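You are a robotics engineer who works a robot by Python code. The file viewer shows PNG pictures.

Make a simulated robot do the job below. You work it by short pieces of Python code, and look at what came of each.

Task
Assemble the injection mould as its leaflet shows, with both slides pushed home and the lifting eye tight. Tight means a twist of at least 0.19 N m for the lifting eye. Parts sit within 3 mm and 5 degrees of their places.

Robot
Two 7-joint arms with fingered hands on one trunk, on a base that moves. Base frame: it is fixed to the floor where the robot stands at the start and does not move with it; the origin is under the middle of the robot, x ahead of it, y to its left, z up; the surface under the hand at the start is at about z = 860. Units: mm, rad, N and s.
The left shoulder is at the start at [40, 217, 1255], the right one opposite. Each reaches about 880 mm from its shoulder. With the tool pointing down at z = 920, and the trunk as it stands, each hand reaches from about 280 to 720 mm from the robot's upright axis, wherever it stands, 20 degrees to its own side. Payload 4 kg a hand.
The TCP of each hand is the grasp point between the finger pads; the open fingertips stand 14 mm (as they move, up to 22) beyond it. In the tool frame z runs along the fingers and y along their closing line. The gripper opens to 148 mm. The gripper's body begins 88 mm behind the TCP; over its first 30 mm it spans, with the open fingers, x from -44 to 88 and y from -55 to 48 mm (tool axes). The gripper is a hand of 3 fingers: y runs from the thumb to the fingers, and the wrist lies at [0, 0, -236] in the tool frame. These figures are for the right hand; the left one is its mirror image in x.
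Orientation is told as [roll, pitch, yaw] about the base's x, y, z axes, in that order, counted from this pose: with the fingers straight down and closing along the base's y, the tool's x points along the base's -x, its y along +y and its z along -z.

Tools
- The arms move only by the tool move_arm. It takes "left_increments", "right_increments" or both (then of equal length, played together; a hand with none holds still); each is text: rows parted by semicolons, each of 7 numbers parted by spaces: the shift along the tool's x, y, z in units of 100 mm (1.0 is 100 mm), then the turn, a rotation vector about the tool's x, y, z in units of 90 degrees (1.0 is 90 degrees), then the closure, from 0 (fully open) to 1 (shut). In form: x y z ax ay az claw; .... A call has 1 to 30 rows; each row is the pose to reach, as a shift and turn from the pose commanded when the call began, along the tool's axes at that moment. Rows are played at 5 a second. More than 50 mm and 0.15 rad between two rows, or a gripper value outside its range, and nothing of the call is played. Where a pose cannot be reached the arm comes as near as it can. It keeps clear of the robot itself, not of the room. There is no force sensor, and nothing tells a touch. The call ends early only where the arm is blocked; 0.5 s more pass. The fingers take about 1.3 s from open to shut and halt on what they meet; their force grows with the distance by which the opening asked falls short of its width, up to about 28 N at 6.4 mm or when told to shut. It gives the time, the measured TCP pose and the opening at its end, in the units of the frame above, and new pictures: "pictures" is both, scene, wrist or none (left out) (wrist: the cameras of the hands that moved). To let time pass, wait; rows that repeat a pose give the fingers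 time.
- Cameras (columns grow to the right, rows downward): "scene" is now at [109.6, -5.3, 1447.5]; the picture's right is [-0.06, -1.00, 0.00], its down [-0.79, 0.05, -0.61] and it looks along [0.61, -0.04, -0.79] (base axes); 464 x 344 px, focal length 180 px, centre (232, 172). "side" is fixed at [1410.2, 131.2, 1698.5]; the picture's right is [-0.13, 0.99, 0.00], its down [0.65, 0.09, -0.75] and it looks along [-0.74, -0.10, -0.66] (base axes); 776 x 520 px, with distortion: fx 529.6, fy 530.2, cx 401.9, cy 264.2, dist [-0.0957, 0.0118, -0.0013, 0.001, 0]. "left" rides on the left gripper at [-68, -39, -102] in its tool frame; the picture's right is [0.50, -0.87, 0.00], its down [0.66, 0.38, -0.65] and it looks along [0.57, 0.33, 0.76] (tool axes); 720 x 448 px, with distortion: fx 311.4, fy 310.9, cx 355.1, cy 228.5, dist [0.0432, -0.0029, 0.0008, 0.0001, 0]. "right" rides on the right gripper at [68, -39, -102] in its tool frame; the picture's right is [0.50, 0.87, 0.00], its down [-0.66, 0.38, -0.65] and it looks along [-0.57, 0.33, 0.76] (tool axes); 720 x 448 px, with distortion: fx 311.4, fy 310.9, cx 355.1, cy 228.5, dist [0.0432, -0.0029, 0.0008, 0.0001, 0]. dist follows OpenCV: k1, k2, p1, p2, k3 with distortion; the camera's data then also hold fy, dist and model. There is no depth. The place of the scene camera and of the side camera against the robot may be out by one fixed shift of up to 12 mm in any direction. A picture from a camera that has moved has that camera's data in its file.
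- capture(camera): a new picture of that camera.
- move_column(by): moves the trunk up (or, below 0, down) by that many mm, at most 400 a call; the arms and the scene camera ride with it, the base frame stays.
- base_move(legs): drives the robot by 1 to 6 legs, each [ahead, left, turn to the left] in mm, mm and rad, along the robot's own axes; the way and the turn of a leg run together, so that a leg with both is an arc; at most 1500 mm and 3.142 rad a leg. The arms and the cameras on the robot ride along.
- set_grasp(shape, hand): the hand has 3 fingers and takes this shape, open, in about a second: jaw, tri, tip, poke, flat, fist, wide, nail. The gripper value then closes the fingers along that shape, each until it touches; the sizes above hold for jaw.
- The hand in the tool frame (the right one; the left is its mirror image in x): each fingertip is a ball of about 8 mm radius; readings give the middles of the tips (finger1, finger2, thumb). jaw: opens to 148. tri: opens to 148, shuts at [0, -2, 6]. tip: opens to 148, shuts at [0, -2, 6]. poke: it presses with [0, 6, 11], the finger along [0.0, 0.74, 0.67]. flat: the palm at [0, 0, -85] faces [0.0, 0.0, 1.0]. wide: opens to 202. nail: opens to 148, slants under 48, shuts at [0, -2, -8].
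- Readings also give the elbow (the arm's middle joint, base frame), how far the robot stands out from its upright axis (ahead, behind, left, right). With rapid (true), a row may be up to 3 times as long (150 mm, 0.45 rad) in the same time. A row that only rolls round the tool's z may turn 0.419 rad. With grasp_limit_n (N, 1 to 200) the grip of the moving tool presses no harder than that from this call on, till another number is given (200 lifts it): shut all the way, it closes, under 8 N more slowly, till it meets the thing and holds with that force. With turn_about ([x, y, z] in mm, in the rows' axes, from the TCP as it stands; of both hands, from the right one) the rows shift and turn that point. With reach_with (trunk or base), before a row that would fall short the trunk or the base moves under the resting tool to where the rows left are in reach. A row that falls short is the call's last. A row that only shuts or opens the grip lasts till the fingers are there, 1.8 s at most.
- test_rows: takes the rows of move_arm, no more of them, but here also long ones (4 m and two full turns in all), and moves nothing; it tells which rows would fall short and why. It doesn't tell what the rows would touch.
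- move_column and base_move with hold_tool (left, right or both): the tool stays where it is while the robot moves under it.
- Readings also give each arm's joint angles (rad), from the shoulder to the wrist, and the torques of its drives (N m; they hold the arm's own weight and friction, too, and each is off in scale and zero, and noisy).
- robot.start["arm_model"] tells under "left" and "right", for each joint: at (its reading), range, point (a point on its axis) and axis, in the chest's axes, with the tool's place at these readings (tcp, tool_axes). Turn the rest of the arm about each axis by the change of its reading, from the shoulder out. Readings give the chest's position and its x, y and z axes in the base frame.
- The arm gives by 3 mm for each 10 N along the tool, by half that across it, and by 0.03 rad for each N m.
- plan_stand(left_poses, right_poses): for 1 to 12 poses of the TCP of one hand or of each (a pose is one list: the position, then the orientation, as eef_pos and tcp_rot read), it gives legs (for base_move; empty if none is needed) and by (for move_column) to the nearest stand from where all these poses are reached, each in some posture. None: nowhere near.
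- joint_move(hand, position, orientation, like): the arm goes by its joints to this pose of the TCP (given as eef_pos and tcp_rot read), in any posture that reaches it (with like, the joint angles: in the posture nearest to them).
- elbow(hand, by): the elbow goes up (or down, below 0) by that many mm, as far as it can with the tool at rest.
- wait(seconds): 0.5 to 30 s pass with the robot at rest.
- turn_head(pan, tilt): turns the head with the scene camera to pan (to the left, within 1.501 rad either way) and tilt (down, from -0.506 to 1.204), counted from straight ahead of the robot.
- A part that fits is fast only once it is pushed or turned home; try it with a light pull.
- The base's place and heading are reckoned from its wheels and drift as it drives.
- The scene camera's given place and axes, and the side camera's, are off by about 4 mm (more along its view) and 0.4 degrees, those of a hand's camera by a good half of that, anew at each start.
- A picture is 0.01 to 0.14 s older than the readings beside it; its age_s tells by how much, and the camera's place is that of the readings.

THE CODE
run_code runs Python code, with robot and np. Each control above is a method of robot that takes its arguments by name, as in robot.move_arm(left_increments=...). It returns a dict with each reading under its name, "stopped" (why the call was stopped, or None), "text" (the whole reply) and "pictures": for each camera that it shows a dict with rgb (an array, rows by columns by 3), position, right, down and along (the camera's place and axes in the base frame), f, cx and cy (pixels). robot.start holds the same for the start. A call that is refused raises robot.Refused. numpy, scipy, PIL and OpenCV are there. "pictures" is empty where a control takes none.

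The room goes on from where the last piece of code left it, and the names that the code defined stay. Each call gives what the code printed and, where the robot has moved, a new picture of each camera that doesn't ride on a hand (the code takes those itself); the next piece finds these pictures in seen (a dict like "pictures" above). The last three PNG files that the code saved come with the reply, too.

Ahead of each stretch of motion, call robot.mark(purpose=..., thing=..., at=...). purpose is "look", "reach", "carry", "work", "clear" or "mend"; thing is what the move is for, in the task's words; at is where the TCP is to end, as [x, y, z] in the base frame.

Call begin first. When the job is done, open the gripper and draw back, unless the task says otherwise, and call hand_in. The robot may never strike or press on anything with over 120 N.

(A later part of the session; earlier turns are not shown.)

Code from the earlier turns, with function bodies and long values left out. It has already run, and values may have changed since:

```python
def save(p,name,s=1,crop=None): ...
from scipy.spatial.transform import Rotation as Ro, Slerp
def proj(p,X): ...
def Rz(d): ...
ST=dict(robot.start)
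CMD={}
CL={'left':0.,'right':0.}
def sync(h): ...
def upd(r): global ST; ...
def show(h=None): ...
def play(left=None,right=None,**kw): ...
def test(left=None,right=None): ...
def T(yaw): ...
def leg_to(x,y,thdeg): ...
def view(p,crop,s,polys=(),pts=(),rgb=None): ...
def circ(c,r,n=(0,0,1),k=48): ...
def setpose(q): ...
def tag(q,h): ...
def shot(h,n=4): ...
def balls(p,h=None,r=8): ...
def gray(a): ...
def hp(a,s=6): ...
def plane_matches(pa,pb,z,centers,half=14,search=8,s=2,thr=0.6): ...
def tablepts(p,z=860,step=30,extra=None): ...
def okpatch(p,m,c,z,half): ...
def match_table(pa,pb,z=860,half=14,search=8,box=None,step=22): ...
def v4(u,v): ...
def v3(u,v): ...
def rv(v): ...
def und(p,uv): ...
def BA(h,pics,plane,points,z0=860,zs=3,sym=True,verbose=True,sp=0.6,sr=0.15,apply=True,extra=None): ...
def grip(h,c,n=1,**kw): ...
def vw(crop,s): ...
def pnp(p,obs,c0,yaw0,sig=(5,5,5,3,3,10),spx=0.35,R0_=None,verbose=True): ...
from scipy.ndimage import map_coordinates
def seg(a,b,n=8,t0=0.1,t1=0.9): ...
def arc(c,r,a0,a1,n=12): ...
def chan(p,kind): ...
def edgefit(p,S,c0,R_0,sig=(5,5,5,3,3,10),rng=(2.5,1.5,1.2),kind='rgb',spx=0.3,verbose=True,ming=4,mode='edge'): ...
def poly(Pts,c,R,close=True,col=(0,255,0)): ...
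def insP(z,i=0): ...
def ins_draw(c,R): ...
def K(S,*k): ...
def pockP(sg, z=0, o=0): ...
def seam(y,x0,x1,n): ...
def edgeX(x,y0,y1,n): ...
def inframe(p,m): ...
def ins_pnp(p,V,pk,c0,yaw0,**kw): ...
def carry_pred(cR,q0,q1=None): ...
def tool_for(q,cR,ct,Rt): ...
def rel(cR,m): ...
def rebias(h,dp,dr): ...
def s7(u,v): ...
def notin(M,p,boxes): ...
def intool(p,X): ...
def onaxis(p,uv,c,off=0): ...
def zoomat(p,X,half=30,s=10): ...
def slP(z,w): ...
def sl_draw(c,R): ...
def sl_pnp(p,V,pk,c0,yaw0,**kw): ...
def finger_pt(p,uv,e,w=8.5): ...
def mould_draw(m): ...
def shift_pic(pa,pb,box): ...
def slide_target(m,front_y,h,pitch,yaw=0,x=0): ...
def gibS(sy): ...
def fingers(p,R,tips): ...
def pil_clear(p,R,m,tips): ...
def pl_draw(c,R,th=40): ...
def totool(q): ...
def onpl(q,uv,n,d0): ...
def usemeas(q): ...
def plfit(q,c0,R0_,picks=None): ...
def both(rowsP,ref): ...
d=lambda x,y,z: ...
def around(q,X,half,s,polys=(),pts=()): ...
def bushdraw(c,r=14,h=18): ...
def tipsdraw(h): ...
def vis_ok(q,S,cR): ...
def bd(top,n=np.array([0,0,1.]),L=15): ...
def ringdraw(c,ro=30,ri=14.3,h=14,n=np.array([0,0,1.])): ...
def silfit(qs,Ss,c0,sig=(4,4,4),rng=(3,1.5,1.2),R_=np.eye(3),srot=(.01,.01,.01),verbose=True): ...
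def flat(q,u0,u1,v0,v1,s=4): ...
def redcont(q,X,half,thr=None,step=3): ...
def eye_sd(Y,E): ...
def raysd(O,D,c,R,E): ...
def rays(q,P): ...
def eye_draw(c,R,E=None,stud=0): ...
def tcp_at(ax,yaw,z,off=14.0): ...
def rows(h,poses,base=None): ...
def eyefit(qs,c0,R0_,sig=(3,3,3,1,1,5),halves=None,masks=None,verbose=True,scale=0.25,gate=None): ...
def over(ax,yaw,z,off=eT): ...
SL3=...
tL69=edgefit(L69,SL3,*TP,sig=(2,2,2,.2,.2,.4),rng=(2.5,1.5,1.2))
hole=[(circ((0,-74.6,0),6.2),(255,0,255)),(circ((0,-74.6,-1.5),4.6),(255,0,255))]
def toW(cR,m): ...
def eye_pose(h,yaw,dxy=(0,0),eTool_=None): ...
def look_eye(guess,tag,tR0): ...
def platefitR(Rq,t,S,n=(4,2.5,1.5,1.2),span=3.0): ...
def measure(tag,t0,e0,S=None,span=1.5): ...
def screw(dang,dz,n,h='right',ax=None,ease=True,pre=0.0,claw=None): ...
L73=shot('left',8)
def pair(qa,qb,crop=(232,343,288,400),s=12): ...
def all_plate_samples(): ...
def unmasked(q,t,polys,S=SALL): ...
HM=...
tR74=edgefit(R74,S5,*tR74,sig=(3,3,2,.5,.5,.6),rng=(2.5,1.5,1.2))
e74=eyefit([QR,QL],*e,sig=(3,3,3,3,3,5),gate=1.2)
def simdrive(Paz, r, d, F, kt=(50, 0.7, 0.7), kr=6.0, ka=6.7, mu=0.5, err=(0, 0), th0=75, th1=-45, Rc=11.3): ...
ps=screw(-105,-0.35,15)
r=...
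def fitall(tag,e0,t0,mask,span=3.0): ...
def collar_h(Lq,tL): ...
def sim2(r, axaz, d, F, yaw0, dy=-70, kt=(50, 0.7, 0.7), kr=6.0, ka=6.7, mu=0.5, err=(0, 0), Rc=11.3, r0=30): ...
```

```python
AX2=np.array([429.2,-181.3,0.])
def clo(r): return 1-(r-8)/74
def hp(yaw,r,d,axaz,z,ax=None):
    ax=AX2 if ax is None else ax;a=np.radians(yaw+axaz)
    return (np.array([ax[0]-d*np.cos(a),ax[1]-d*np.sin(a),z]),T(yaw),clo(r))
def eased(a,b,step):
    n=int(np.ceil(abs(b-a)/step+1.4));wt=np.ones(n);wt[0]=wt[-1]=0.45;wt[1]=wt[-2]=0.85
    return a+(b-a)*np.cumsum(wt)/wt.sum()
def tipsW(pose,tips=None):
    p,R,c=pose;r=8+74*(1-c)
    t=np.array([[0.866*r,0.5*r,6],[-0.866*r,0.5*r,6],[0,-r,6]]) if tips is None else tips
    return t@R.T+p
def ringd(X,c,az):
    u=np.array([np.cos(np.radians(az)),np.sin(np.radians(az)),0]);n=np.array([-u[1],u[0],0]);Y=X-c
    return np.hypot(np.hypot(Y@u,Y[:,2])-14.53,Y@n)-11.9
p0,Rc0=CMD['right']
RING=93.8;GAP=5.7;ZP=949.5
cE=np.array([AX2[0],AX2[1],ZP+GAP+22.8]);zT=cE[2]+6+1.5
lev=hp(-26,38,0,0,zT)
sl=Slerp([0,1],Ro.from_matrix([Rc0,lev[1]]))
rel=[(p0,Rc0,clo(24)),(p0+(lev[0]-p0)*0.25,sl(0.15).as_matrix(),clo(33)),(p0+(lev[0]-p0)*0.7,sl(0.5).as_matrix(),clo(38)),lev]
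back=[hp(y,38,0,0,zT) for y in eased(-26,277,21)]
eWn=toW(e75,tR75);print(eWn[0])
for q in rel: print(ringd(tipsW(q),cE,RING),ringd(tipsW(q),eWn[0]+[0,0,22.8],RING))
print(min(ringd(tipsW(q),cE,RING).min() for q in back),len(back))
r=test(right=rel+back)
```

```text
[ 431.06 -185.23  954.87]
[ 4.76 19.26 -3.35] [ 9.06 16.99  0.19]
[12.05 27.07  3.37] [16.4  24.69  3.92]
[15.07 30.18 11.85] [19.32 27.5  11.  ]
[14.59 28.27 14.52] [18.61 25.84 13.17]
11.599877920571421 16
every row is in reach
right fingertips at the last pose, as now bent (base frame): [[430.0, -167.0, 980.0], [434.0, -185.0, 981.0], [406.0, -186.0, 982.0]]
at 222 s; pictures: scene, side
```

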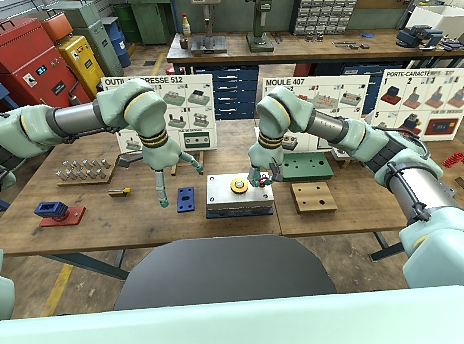

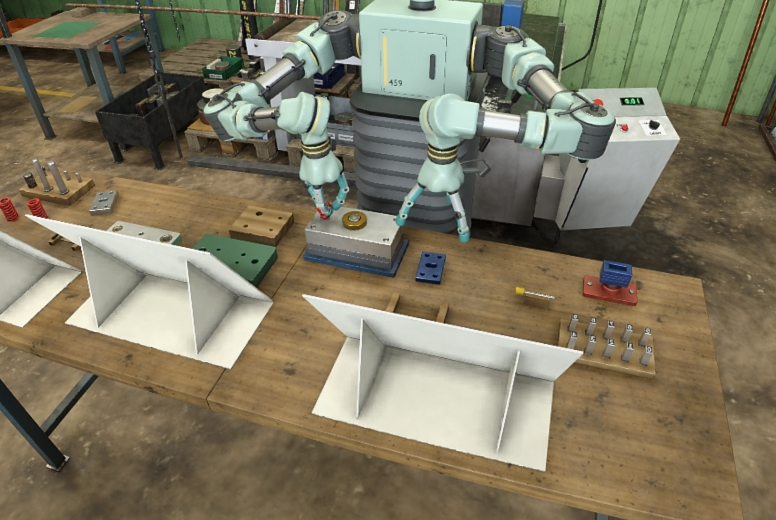

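```python
robot.mark(purpose='work',thing='lifting eye',at=[float(x) for x in back[-1][0]])
try:
    r=play(right=rel+back)
except robot.Refused as ex:
    print('refused',ex);r=None
if r is not None:
    show('right');print(ST['right_fingertips'],ST['right_joint torques'],ST["right joints allow a turn about the tool's z of"])
    Rq,Lq,tL76=look_eye(None,'76',None)
    save(Rq['rgb'],'a.png');save(np.hstack([view(q,(225,343,288,410),10) for q in(L75,L76)]),'b.png')
```

```text
right pos [ 430.1 -182.4  985.3] rpy [-0.06, 0.0, -83.08] w 60.3 cmd-meas [-0.9  1.1  0.2] q [1.83, 0.52, -2.02, 2.06, -1.91, 1.41, -2.33] elb [334.9, -426.0, 1324.6]
t 226.9 stopped None base [29.2, -3.9, -0.138] chest [35.1, -4.7, 1250.6]
[[33.1, 18.6, 5.4], [-33.2, 18.2, 5.8], [-0.2, -38.2, 6.8]] [11.94, -0.85, 4.99, 0.49, 0.11, -0.18, 0.05] [5.934, -0.698]
shot right cmd [ 429.2 -181.3  985.5] meas-cmd [ 0.9 -1.1 -0.2] pic-cmd [ 1.84 -3.05  0.53] rot [-0.01, 0.06, -0.08] [0.14, 0.15, -0.18] w 60.3
shot left cmd [ 470.   90. 1010.] meas-cmd [ 1.9 -3.7  0.1] pic-cmd [ 3.02 -3.35 -0.84] rot [0.0, 0.16, -0.18] [-0.02, 0.15, -0.16] w 147.6
at 227 s; pictures: scene, side, a.png, b.png
```

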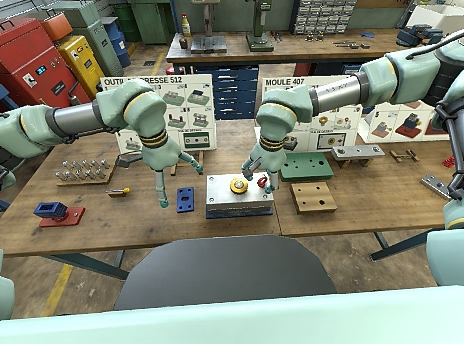

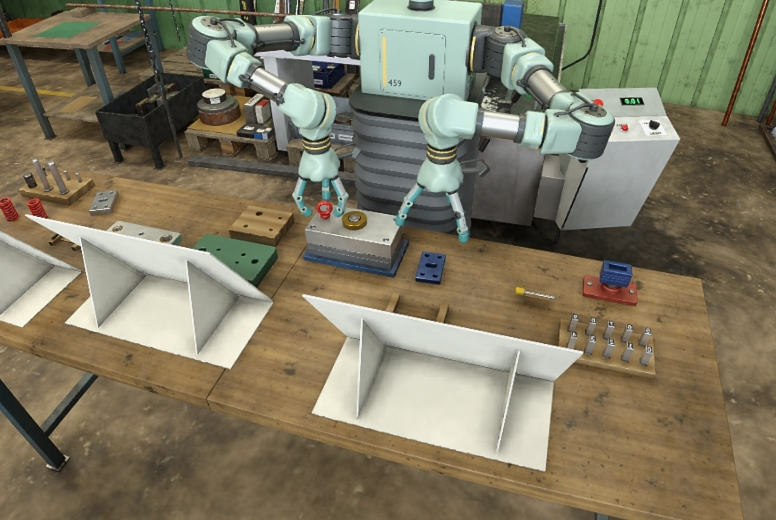

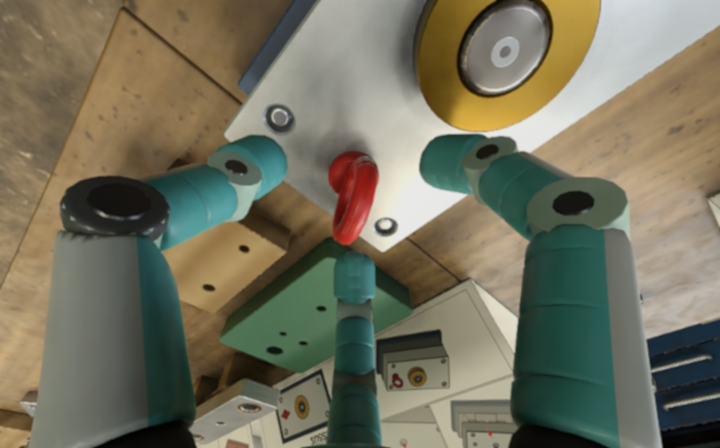

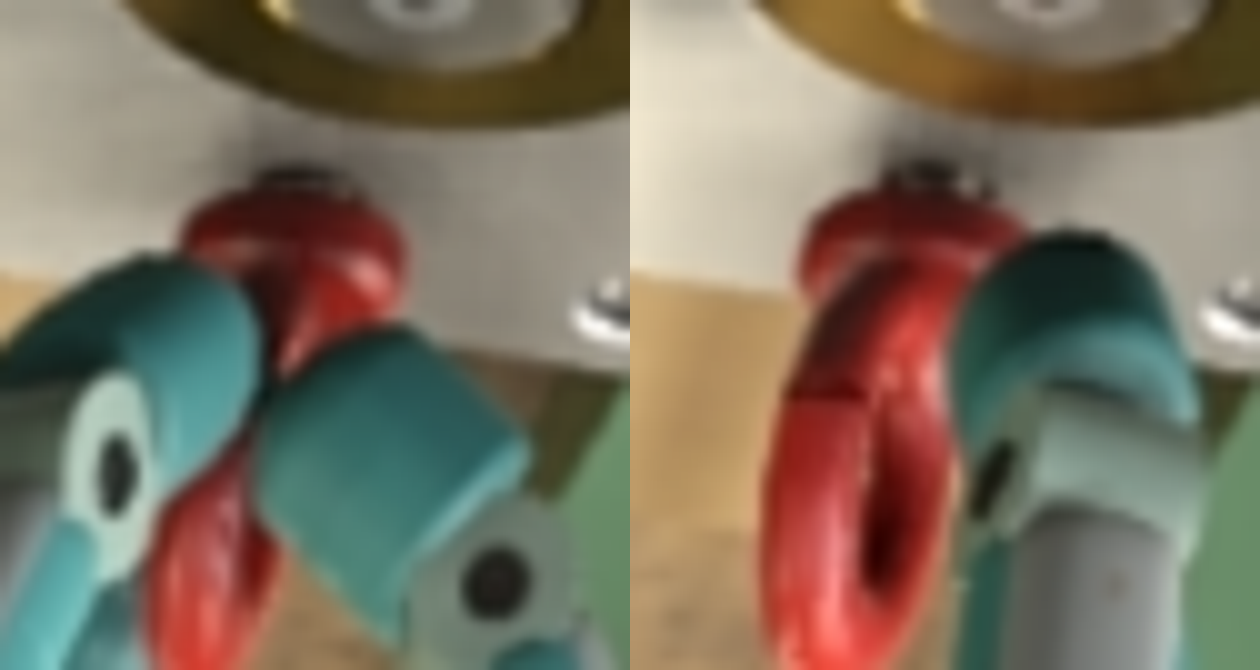

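```python
HM38=[[(30,448),(52,190),(100,168),(160,168),(205,148),(250,128),(292,135),(295,180),(245,225),(175,255),(198,448)],
      [(412,150),(435,128),(500,128),(530,150),(635,175),(665,448),(505,448),(518,240),(465,203),(418,190)],
      [(325,448),(328,250),(355,242),(382,250),(388,448)],
      [(322,150),(385,148),(385,250),(325,250)]]
fitall('76',(e75[0]*[0,0,1]+[0,-74.6,0],Rz(12)@e75[1]),(np.array([438.5,-107.5,949.5]),tR74[1]),HM38)
def ringaz(e,tR):
    v=(tR[1]@e[1])[:,1];return np.degrees(np.arctan2(v[1],v[0]))%180
print('ring az',ringaz(e76,tR76),'collar',collar_h(L76,tL76))
p,R=CMD['right'];print('eye in tool',R.T@(toW(e76,tR76)[0]+[0,0,22.8]-p))
```

```text
plate [ 438.94 -108.54  948.46] [-0.33 -0.15 -7.56] score 32.6/43
fit c [439.03, -108.48, 948.46] rpy [-0.43, -0.04, -7.63] sd [0.13, 0.15, 0.21, 0.11, 0.25, 0.09] n 41 / 43 rms 0.29
eye base [ -0.32 -74.44   5.72] ring centre [  0.   -74.67  28.5 ] rpy [  -0.84   -0.51 -156.32] sd [0.07 0.13 0.11 0.38 0.24 0.21] med [0.12, 0.19] [102, 108]
hole in CMD frame [ 429.13 -182.41  949.01]
ring az 106.0476532796969 collar [4.7 5.2 5.5 5.2 5.6 5.8]
eye in tool [-0.82 -0.46  7.97]
at 227 s; pictures: a.png, b.png
```

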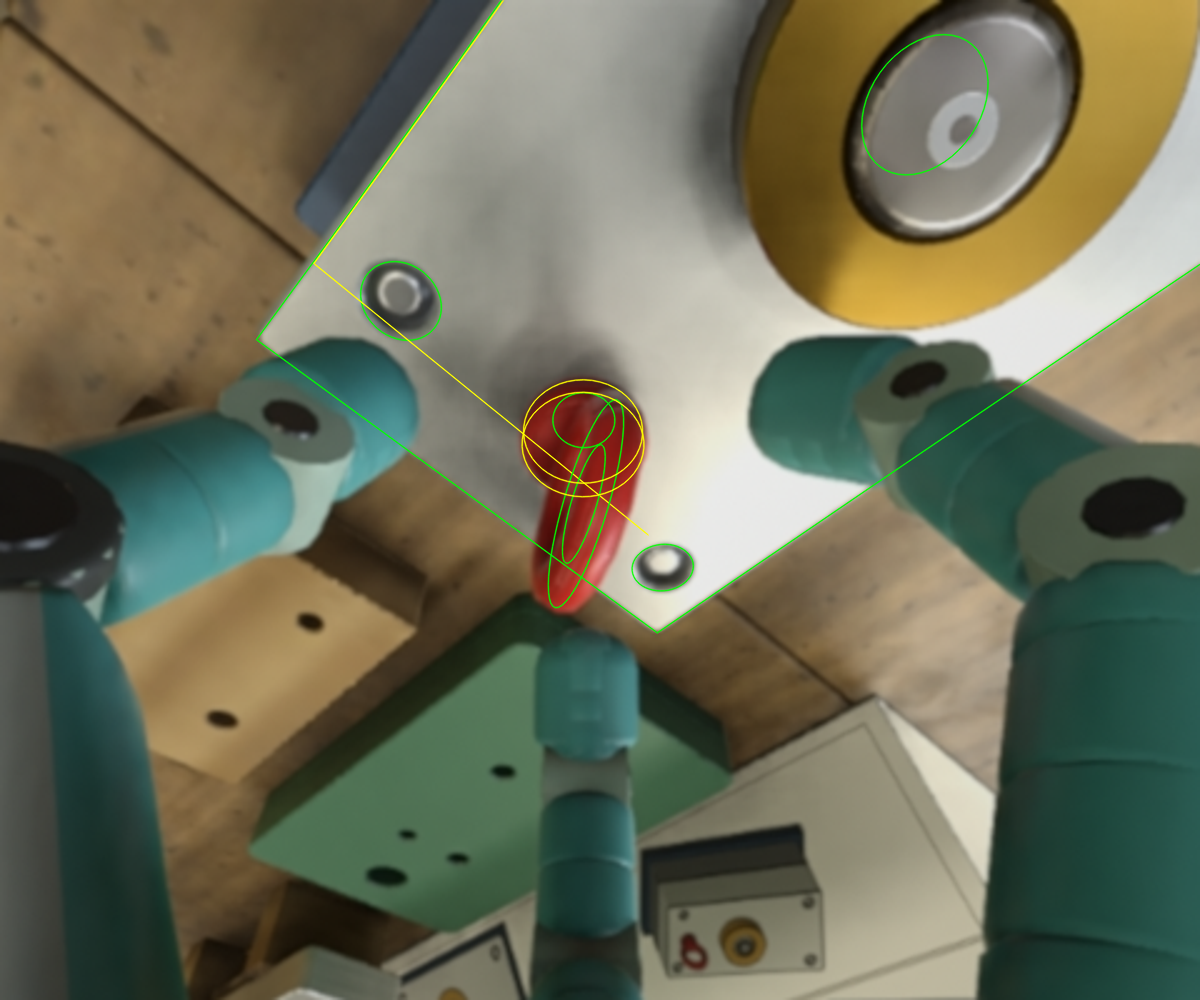

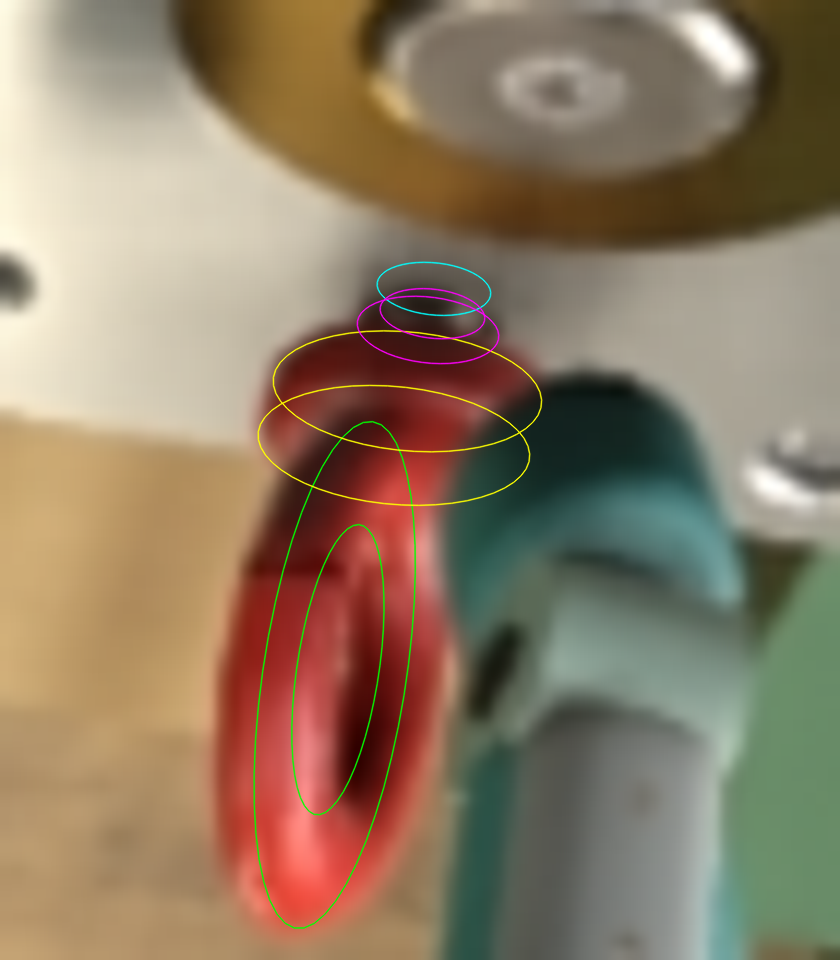

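```python
def play_about(poses,pt,**kw):
    pt=np.array(pt,float)
    for i in range(0,len(poses),30):
        ch=poses[i:i+30];pc,Rc=CMD['right']
        txt=rows('right',[(p+R@pt,R,c) for p,R,c in ch],base=(pc+Rc@pt,Rc))
        r=upd(robot.move_arm(right_increments=txt,turn_about=[float(x) for x in pt],**kw))
        CMD['right']=(ch[-1][0],ch[-1][1]);CL['right']=ch[-1][2]
        if r['stopped']:
            print('STOPPED',r['stopped']);print(r['text']);sync('right');break
    return r
def axpt(axaz,d=10):
    q=hp(0,20,d,axaz,0);return q[1].T@(AX2-q[0])
AX2=np.array([429.2,-181.8,0.])
def stroke(y0,y1,axaz,z0,z1,step=17,close=True):
    out=[hp(y0,33,5,axaz,z0),hp(y0-1,25,9,axaz,z0),hp(y0-4,19.5,10,axaz,z0)] if close else []
    ya=y0-4 if close else y0
    for y in eased(ya,y1,step): out.append(hp(y,19.5,10,axaz,z0+(z1-z0)*(ya-y)/(ya-y1)))
    return out
print(axpt(-30))
st=stroke(277,-28,-30,985.0,984.0)
for q in st[:5]: print(ringd(tipsW(q),cE-[0,0.5,0.5],106))
print(len(st))
r=test(right=st)
robot.mark(purpose='work',thing='lifting eye',at=[float(x) for x in st[-1][0]])
try:
    r=play_about(st,axpt(-30),grasp_limit_n=14)
except robot.Refused as ex:
    print('refused',ex);r=None
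if r is not None:
    show('right');print(ST['right_fingertips'],ST['right_joint torques'],ST["right joints allow a turn about the tool's z of"])
    Rq,Lq,tL77=look_eye(None,'77',None)
    save(Rq['rgb'],'a.png');save(np.hstack([view(q,(225,343,288,410),10) for q in(L76,L77)]),'b.png');print(collar_h(L77,tL77))
```

```text
[-8.66 -5.    0.  ]
[16.35  7.56 18.03]
[12.82  2.59  7.2 ]
[9.43 1.   0.58]
[11.21 -0.8  -1.22]
[14.67 -4.26 -4.68]
23
every row is in reach
right fingertips at the last pose, as now bent (base frame): [[405.0, -142.0, 978.0], [463.0, -173.0, 978.0], [407.0, -208.0, 978.0]]
refused row 5 steps farther than a row can; nothing moved
at 227 s; pictures: scene, side
```

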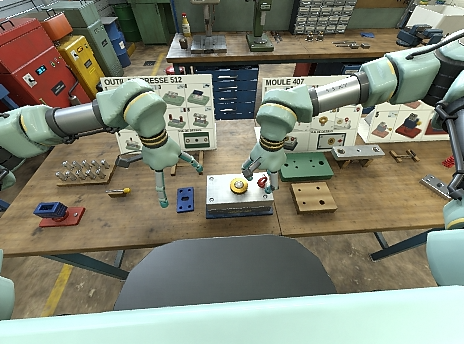

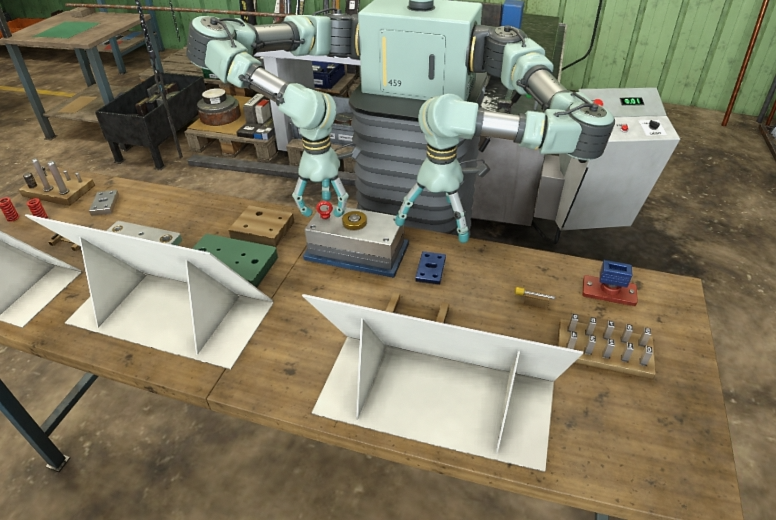

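```python
st=stroke(277,-28,-30,985.0,984.0,step=15);st.append(st[-1]);print(len(st))
try:
    r=play(right=st,rapid=True,grasp_limit_n=14)
except robot.Refused as ex:
    print('refused',ex);r=None
if r is not None:
    show('right');print(ST['right_fingertips'],ST['right_joint torques'],ST["right joints allow a turn about the tool's z of"])
    Rq,Lq,tL77=look_eye(None,'77',None)
    save(Rq['rgb'],'a.png');save(np.hstack([view(q,(225,343,288,410),10) for q in(L76,L77)]),'b.png');print(collar_h(L77,tL77))
```

```text
26
right pos [ 424.4 -173.4  983.5] rpy [0.0, 0.23, -27.73] w 22.2 cmd-meas [-0.5   0.08  0.5 ] q [1.26, 0.55, -1.28, 2.08, -2.56, 2.27, 2.57] elb [323.2, -430.9, 1164.1]
t 232.4 stopped None base [29.2, -3.8, -0.136] chest [33.9, -3.6, 1252.6]
[[16.9, 8.8, 6.3], [-14.8, 9.7, 5.3], [0.3, -20.5, 5.5]] [12.01, 1.88, 4.88, 1.78, -0.43, -0.04, 0.14] [0.698, -6.109]
shot right cmd [ 423.9  -173.32  984.  ] meas-cmd [ 0.5  -0.08 -0.5 ] pic-cmd [ 0.06 -2.5  -0.59] rot [0.11, 0.2, 0.27] [0.12, 0.22, 0.11] w 22.2
shot left cmd [ 470.   90. 1010.] meas-cmd [ 1.9 -3.5  0. ] pic-cmd [ 3.04 -3.17 -0.91] rot [0.0, 0.16, -0.18] [-0.03, 0.15, -0.15] w 147.6
[3.8 3.8 4.  4.2 4.6 4.4]
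at 232 s; pictures: scene, side, a.png, b.png
```

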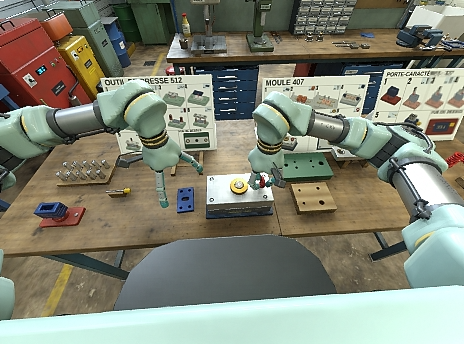

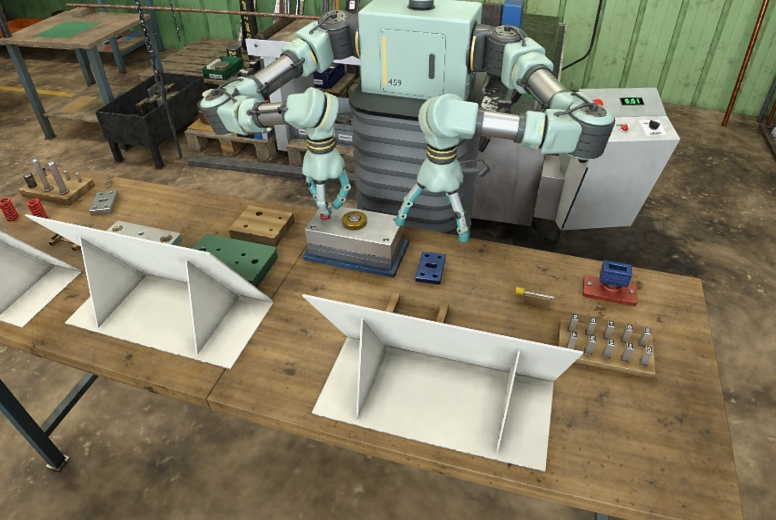

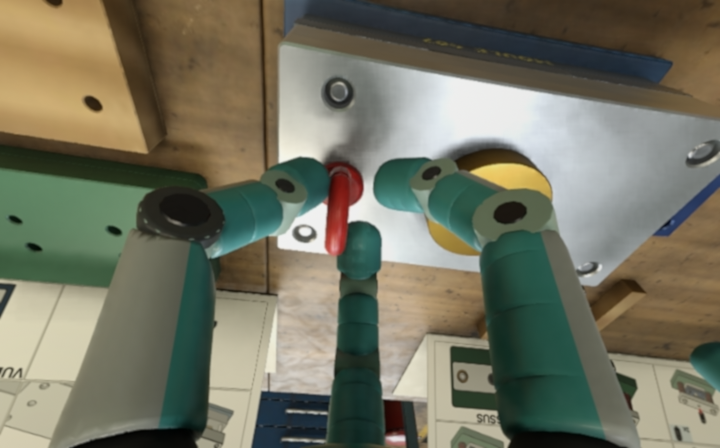

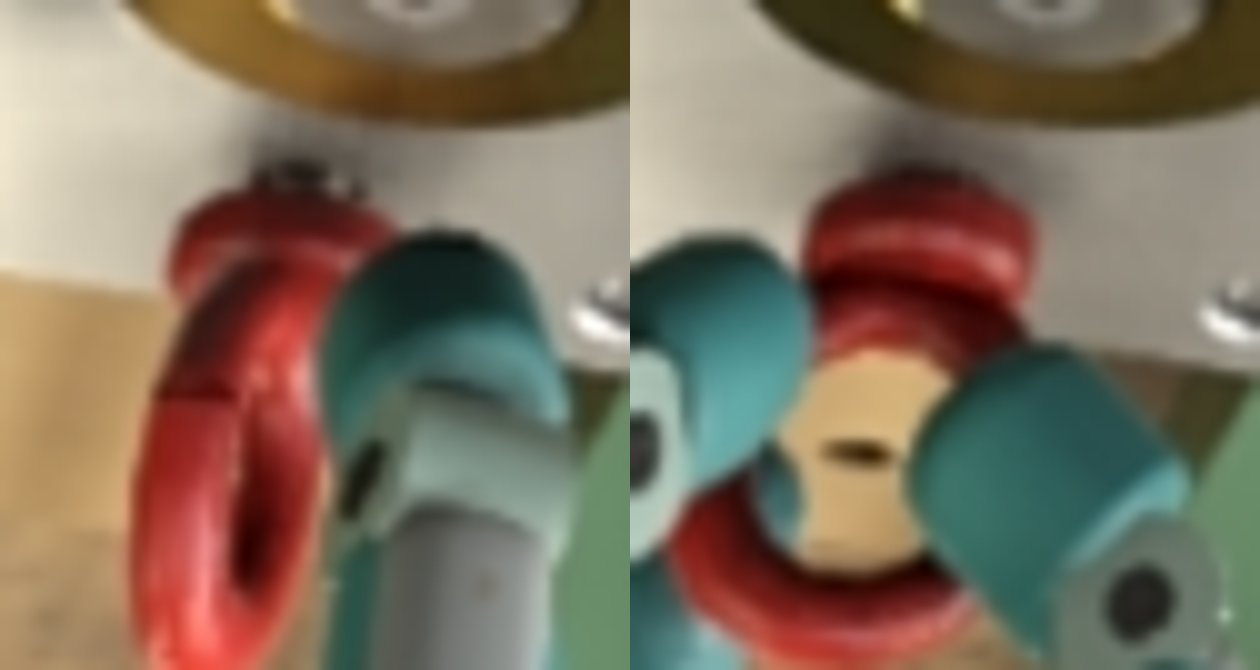

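```python
HM20=[[(45,448),(128,200),(160,180),(235,178),(270,155),(330,150),(365,160),(365,260),(320,260),(300,222),(220,260),(215,448)],
      [(366,160),(400,150),(460,152),(485,180),(558,190),(645,448),(505,448),(475,250),(425,220),(372,210)],
      [(325,448),(335,225),(385,218),(390,448)]]
fitall('77',(np.array([0,-74.6,4.4]),Rz(-290)@e76[1]),(np.array([439.5,-108.5,949.]),tR74[1]),HM20)
print('ring az',ringaz(e77,tR77))
p,R=CMD['right'];eW=toW(e77,tR77);print('eye in tool',R.T@(eW[0]+[0,0,22.8]-p))
for f in ST['right_fingertips']:
    X=eW[1].T@(p+R@np.array(f)-eW[0]);rr=np.hypot(X[1],X[2]-22.8);print(X,'dist',np.hypot(rr-14.53,X[0]))
```

```text
plate [ 440.41 -107.23  949.29] [-0.03 -0.15 -7.91] score 61.7/87
fit c [440.41, -107.23, 949.31] rpy [-0.04, -0.15, -7.91] sd [0.03, 0.05, 0.08, 0.05, 0.07, 0.02] n 84 / 87 rms 0.31
eye base [ -0.42 -74.65   4.32] ring centre [  0.15 -74.13  27.09] rpy [ -1.52  -1.2  -85.97] sd [0.14 0.04 0.09 0.14 0.48 0.37] med [0.11, 0.51] [93, 95]
hole in CMD frame [ 430.14 -181.12  949.36]
ring az 176.07972805137155
eye in tool [-8.78 -4.15  7.52]
[-21.78 -18.73  24.07] dist 22.1875313456289
[-9.63 10.55 25.5 ] dist 10.297267946196254
[ 11.76 -15.55  24.21] dist 11.805168476343276
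at 232 s; pictures: a.png, b.png
```

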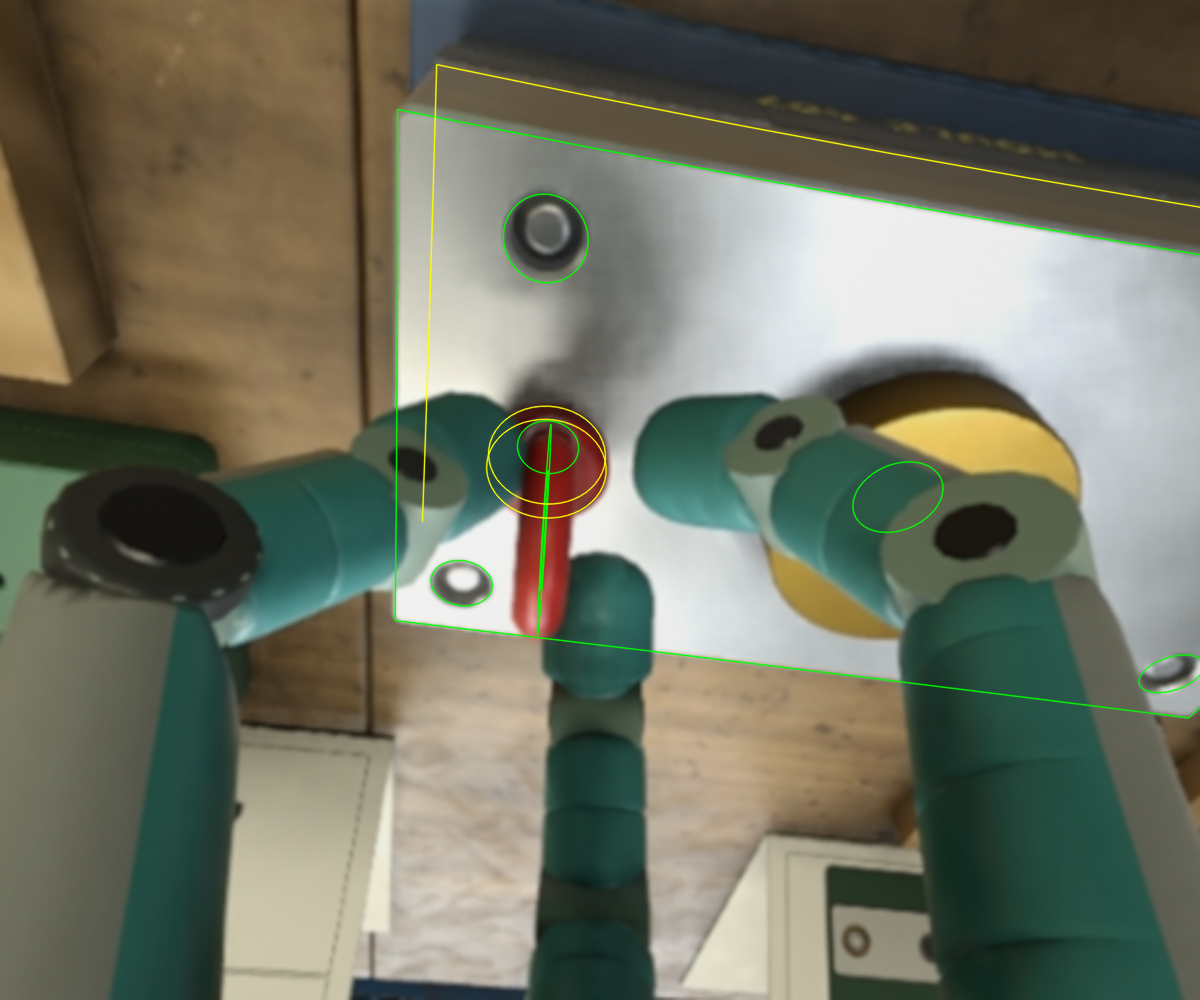

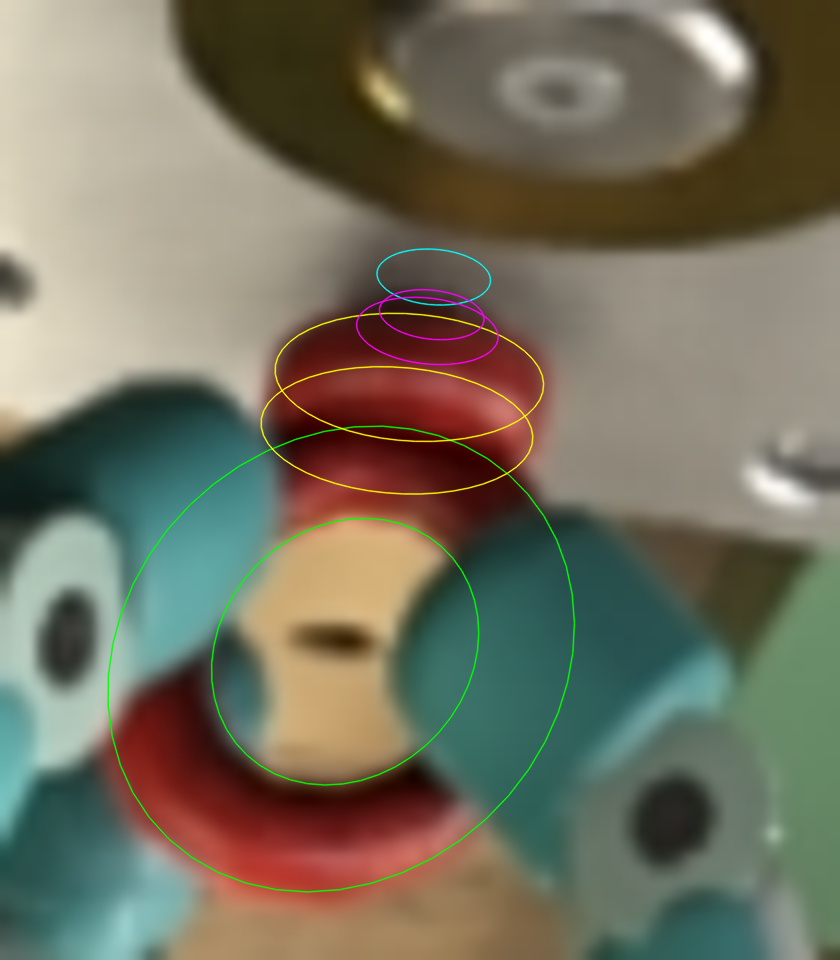

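```python
def rewind(y1,ax1,y0,ax0,z):
    out=[hp(y1+4,22,10,ax1,z),hp(y1+12,29,8,ax1,z),hp(y1+27,36,3,ax1,z)]
    a,b=y1+27,y0-10;n=int(np.ceil((b-a)/22))
    ys=np.linspace(a,b,n+1)[1:]
    out+=[hp(y,38,0,0,z) for y in ys[:-1]]+[hp(b,37,2,ax0,z),hp(y0,32,5.5,ax0,z)]
    return out
def stroke2(y0,y1,axaz,z0,z1,step=15,r=20,d=10):
    out=[hp(y0-1,25,9,axaz,z0),hp(y0-5,r,d,axaz,z0)];ya=y0-5
    for y in eased(ya,y1,step): out.append(hp(y,r,d,axaz,z0+(z1-z0)*(ya-y)/(ya-y1)))
    return out
AX2=np.array([429.5,-181.7,0.])
cE=np.array([AX2[0],AX2[1],949.3+4.3+22.8])
rw=rewind(-28,-30,291,210,983.8);st=stroke2(291,-28,210,983.8,982.6)
for q in rw[:4]+rw[-3:]+st[:3]: print(ringd(tipsW(q),cE,176.1))
print(len(rw),len(st),min(ringd(tipsW(q),cE,176.1).min() for q in rw[3:]))
r=test(right=rw)
```

```text
[13.38 -0.42  1.1 ]
[16.09  4.08 11.22]
[15.01 12.76 25.01]
[11.7  19.97 22.68]
[19.63 23.03 11.76]
[22.57 18.65 10.75]
[17.66 15.06  7.53]
[ 8.17 11.97  3.57]
[1.75 9.19 1.75]
[ 0.14 10.75  0.14]
17 25 7.5282566529124235
every row is in reach
right fingertips at the last pose, as now bent (base frame): [[438.0, -168.0, 978.0], [449.0, -196.0, 979.0], [416.0, -194.0, 978.0]]
at 232 s; pictures: scene, side
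```

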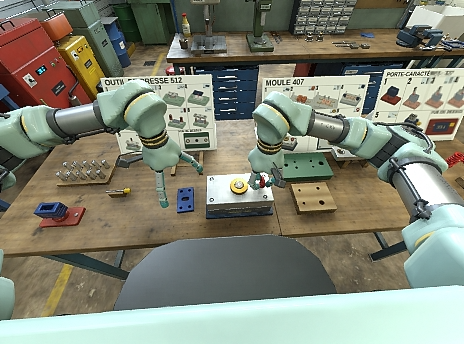

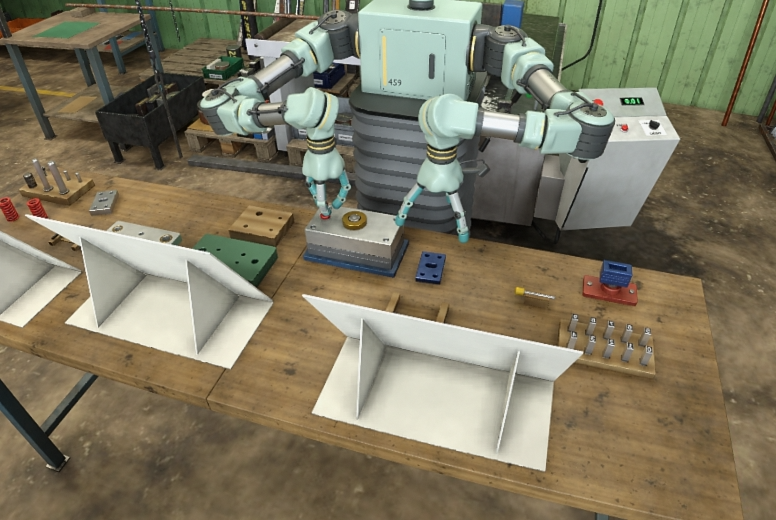

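```python
robot.mark(purpose='work',thing='lifting eye',at=[float(x) for x in rw[-1][0]])
r=play(right=rw,rapid=True)
show('right');print(ST['right_fingertips'])
Rq,Lq,tL78=look_eye(None,'78',None)
HM32=[[(30,448),(70,190),(110,170),(180,170),(220,148),(270,135),(305,140),(305,190),(260,228),(190,258),(203,448)],
      [(395,150),(420,135),(490,135),(520,155),(615,178),(660,448),(503,448),(503,243),(450,208),(400,195)],
      [(325,448),(328,240),(355,232),(384,240),(388,448)],[(300,140),(400,140),(400,260),(300,260)]]
fitall('78',(np.array([0,-74.6,4.3]),e77[1]),(np.array([439.,-108.5,949.]),tR74[1]),HM32)
print('ring az',ringaz(e78,tR78),collar_h(L78,tL78))
```

```text
right pos [ 435.4 -186.1  981.6] rpy [0.11, 0.06, -68.93] w 46.2 cmd-meas [-1.63  0.94  2.2 ] q [1.86, 0.52, -2.06, 2.05, -1.89, 1.36, -2.58] elb [335.5, -426.3, 1332.1]
t 236.4 stopped None base [29.2, -3.9, -0.138] chest [34.2, -3.9, 1252.5]
[[25.1, 13.6, 5.1], [-25.2, 14.8, 5.0], [0.7, -30.6, 5.3]]
shot right cmd [ 433.77 -185.16  983.8 ] meas-cmd [ 1.63 -0.94 -2.2 ] pic-cmd [ 0.56 -3.26 -1.  ] rot [0.09, -0.09, 0.07] [0.05, -0.04, 0.09] w 46.2
shot left cmd [ 470.   90. 1010.] meas-cmd [ 2.  -3.7  0. ] pic-cmd [ 3.12 -3.35 -0.83] rot [0.0, 0.16, -0.18] [-0.02, 0.16, -0.15] w 147.6
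plate [ 439.64 -108.53  949.07] [-0.18 -0.47 -7.84] score 26.0/35
fit c [439.77, -108.8, 948.59] rpy [-0.37, -0.8, -7.93] sd [0.15, 0.2, 0.31, 0.16, 0.23, 0.12] n 33 / 35 rms 0.27
eye base [ -0.18 -73.6    4.88] ring centre [  0.05 -73.74  27.67] rpy [ -0.56   0.4  -87.01] sd [0.08 0.05 0.11 0.16 0.3  0.27] med [0.12, 0.36] [135, 100]
hole in CMD frame [ 429.46 -182.68  949.06]
ring az 175.05630984258016 [3.9 4.1 4.2 4.2 4.4 4.5]
at 236 s; pictures: scene, side, a.png, b.png
```

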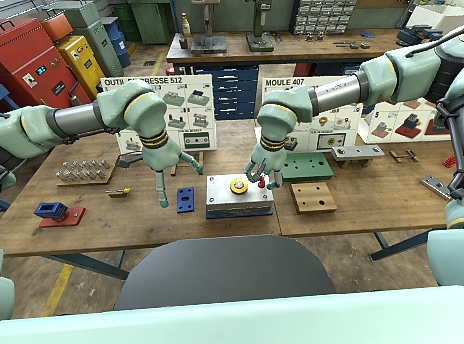

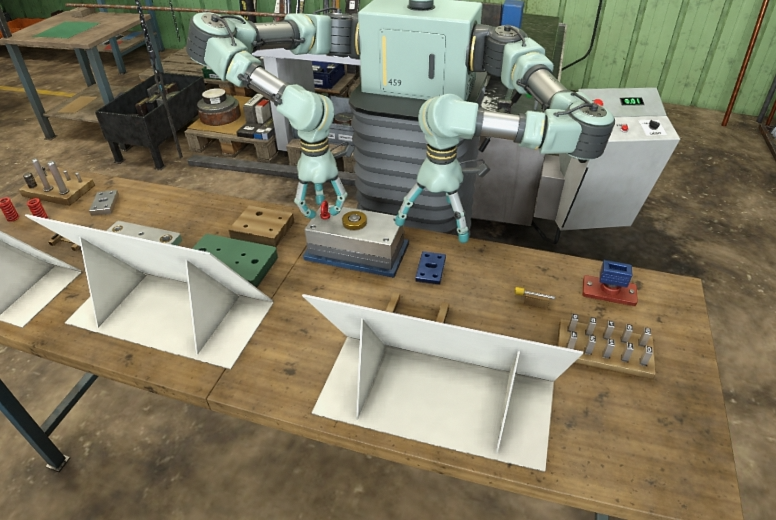

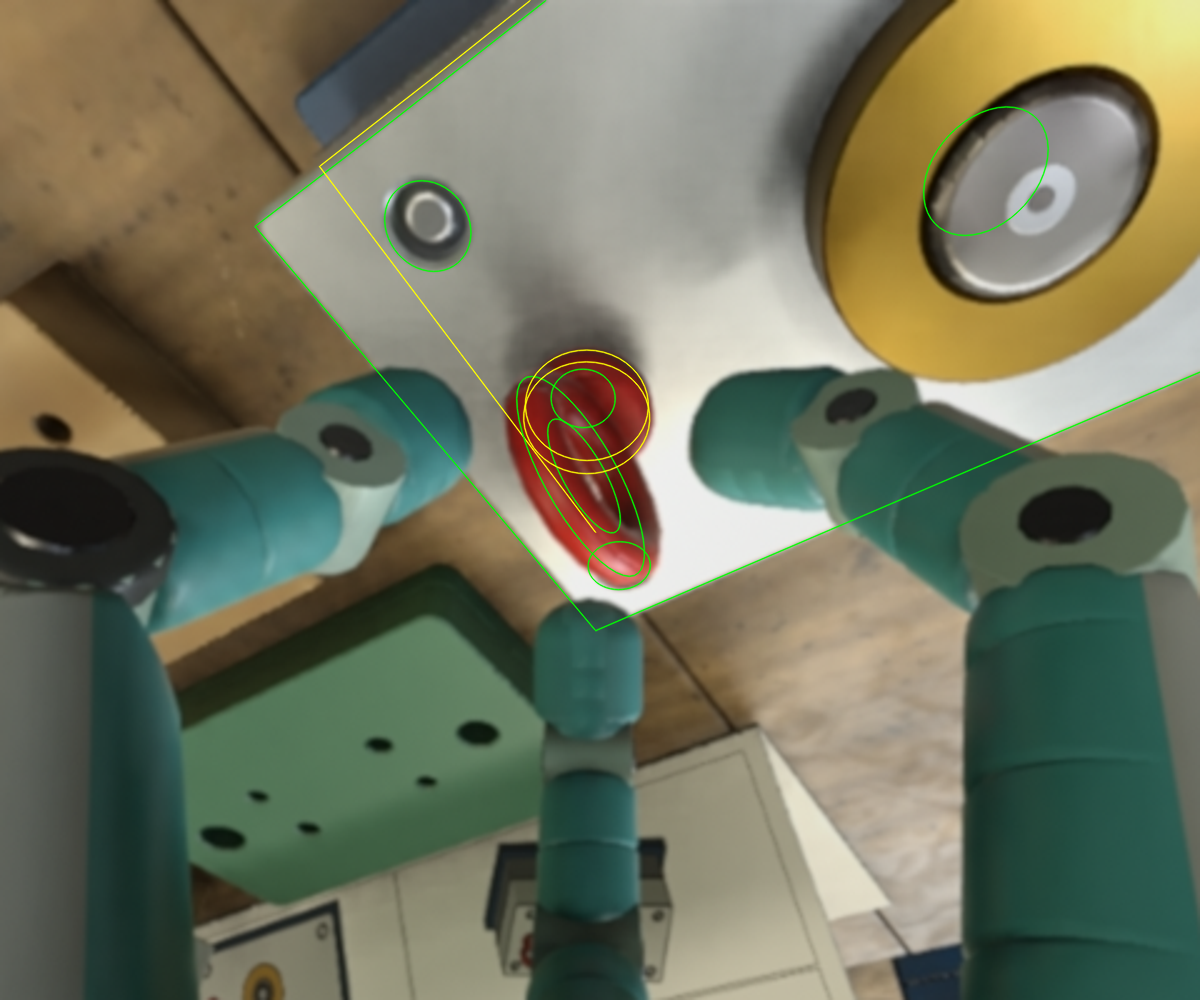

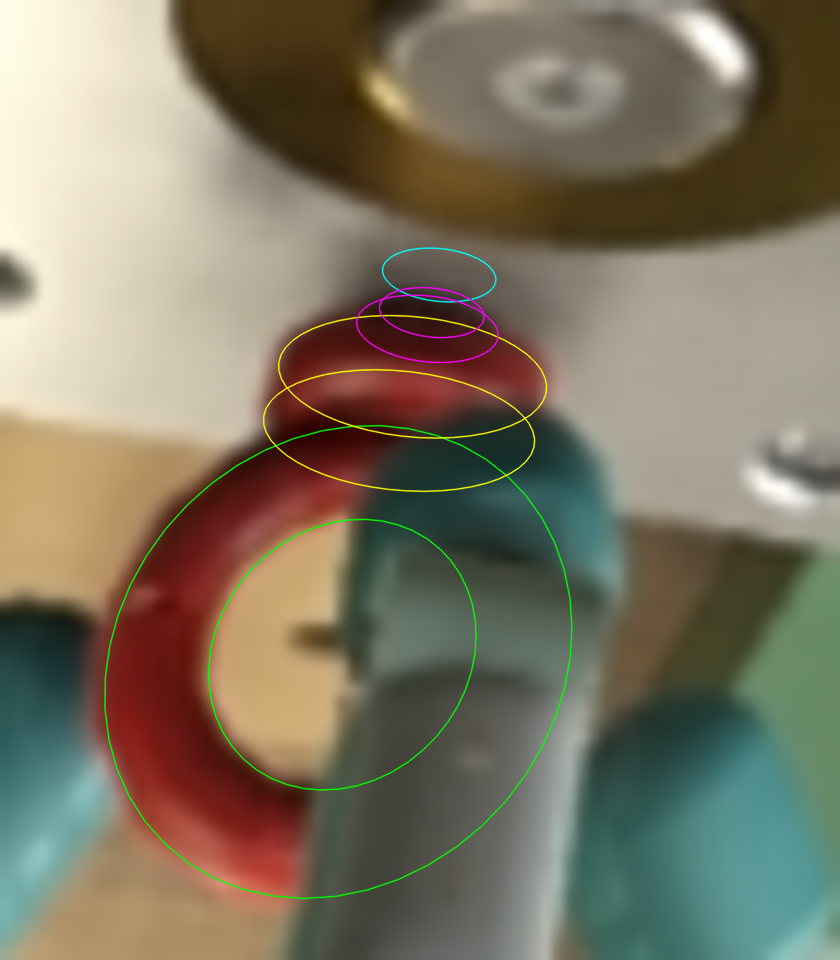

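```python
robot.mark(purpose='work',thing='lifting eye',at=[float(x) for x in st[-1][0]])
r=play(right=st,rapid=True)
show('right');print(ST['right_fingertips'],ST['right_joint torques'])
Rq,Lq,tL79=look_eye(None,'79',None)
HM20b=HM20+[[(310,120),(400,120),(400,230),(310,230)]]
fitall('79',(np.array([0,-74.6,3.1]),Rz(-302)@e78[1]),(np.array([440.,-107.5,949.3]),tR74[1]),HM20b)
print('ring az',ringaz(e79,tR79),collar_h(L79,tL79))
```

```text
right pos [ 440.8 -181.7  982.8] rpy [0.29, 0.4, -27.85] w 23.1 cmd-meas [-1.31  0.35 -0.2 ] q [1.28, 0.56, -1.3, 2.01, -2.53, 2.22, 2.54] elb [324.9, -433.4, 1169.7]
t 242.0 stopped None base [29.1, -3.8, -0.136] chest [33.6, -3.7, 1252.5]
[[18.5, 8.0, 5.9], [-14.8, 9.4, 4.1], [0.3, -17.5, 5.7]] [12.74, 1.88, 5.04, 1.33, -0.56, -0.32, 0.01]
shot right cmd [ 439.49 -181.35  982.6 ] meas-cmd [ 1.31 -0.35  0.2 ] pic-cmd [ 0.32 -2.71 -0.39] rot [0.44, 0.22, 0.15] [0.38, 0.3, 0.18] w 23.1
shot left cmd [ 470.   90. 1010.] meas-cmd [ 1.8 -3.5  0.1] pic-cmd [ 2.95 -3.17 -0.82] rot [0.0, 0.16, -0.07] [-0.03, 0.15, -0.14] w 147.6
plate [ 440.09 -108.31  948.54] [-0.05 -0.33 -7.91] score 47.0/72
fit c [440.09, -108.3, 948.55] rpy [-0.07, -0.34, -7.91] sd [0.03, 0.06, 0.15, 0.06, 0.14, 0.03] n 63 / 72 rms 0.32
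eye base [ -0.49 -74.54   3.18] ring centre [  0.   -73.96  25.96] rpy [ -1.87   0.4  -28.3 ] sd [0.07 0.06 0.11 0.25 0.19 0.31] med [0.13, 0.32] [131, 87]
hole in CMD frame [ 429.82 -182.19  948.65]
ring az 53.789456346282556 [2.5 2.5 2.5 3.1 3.1 3.3]
at 242 s; pictures: scene, side, a.png, b.png
```

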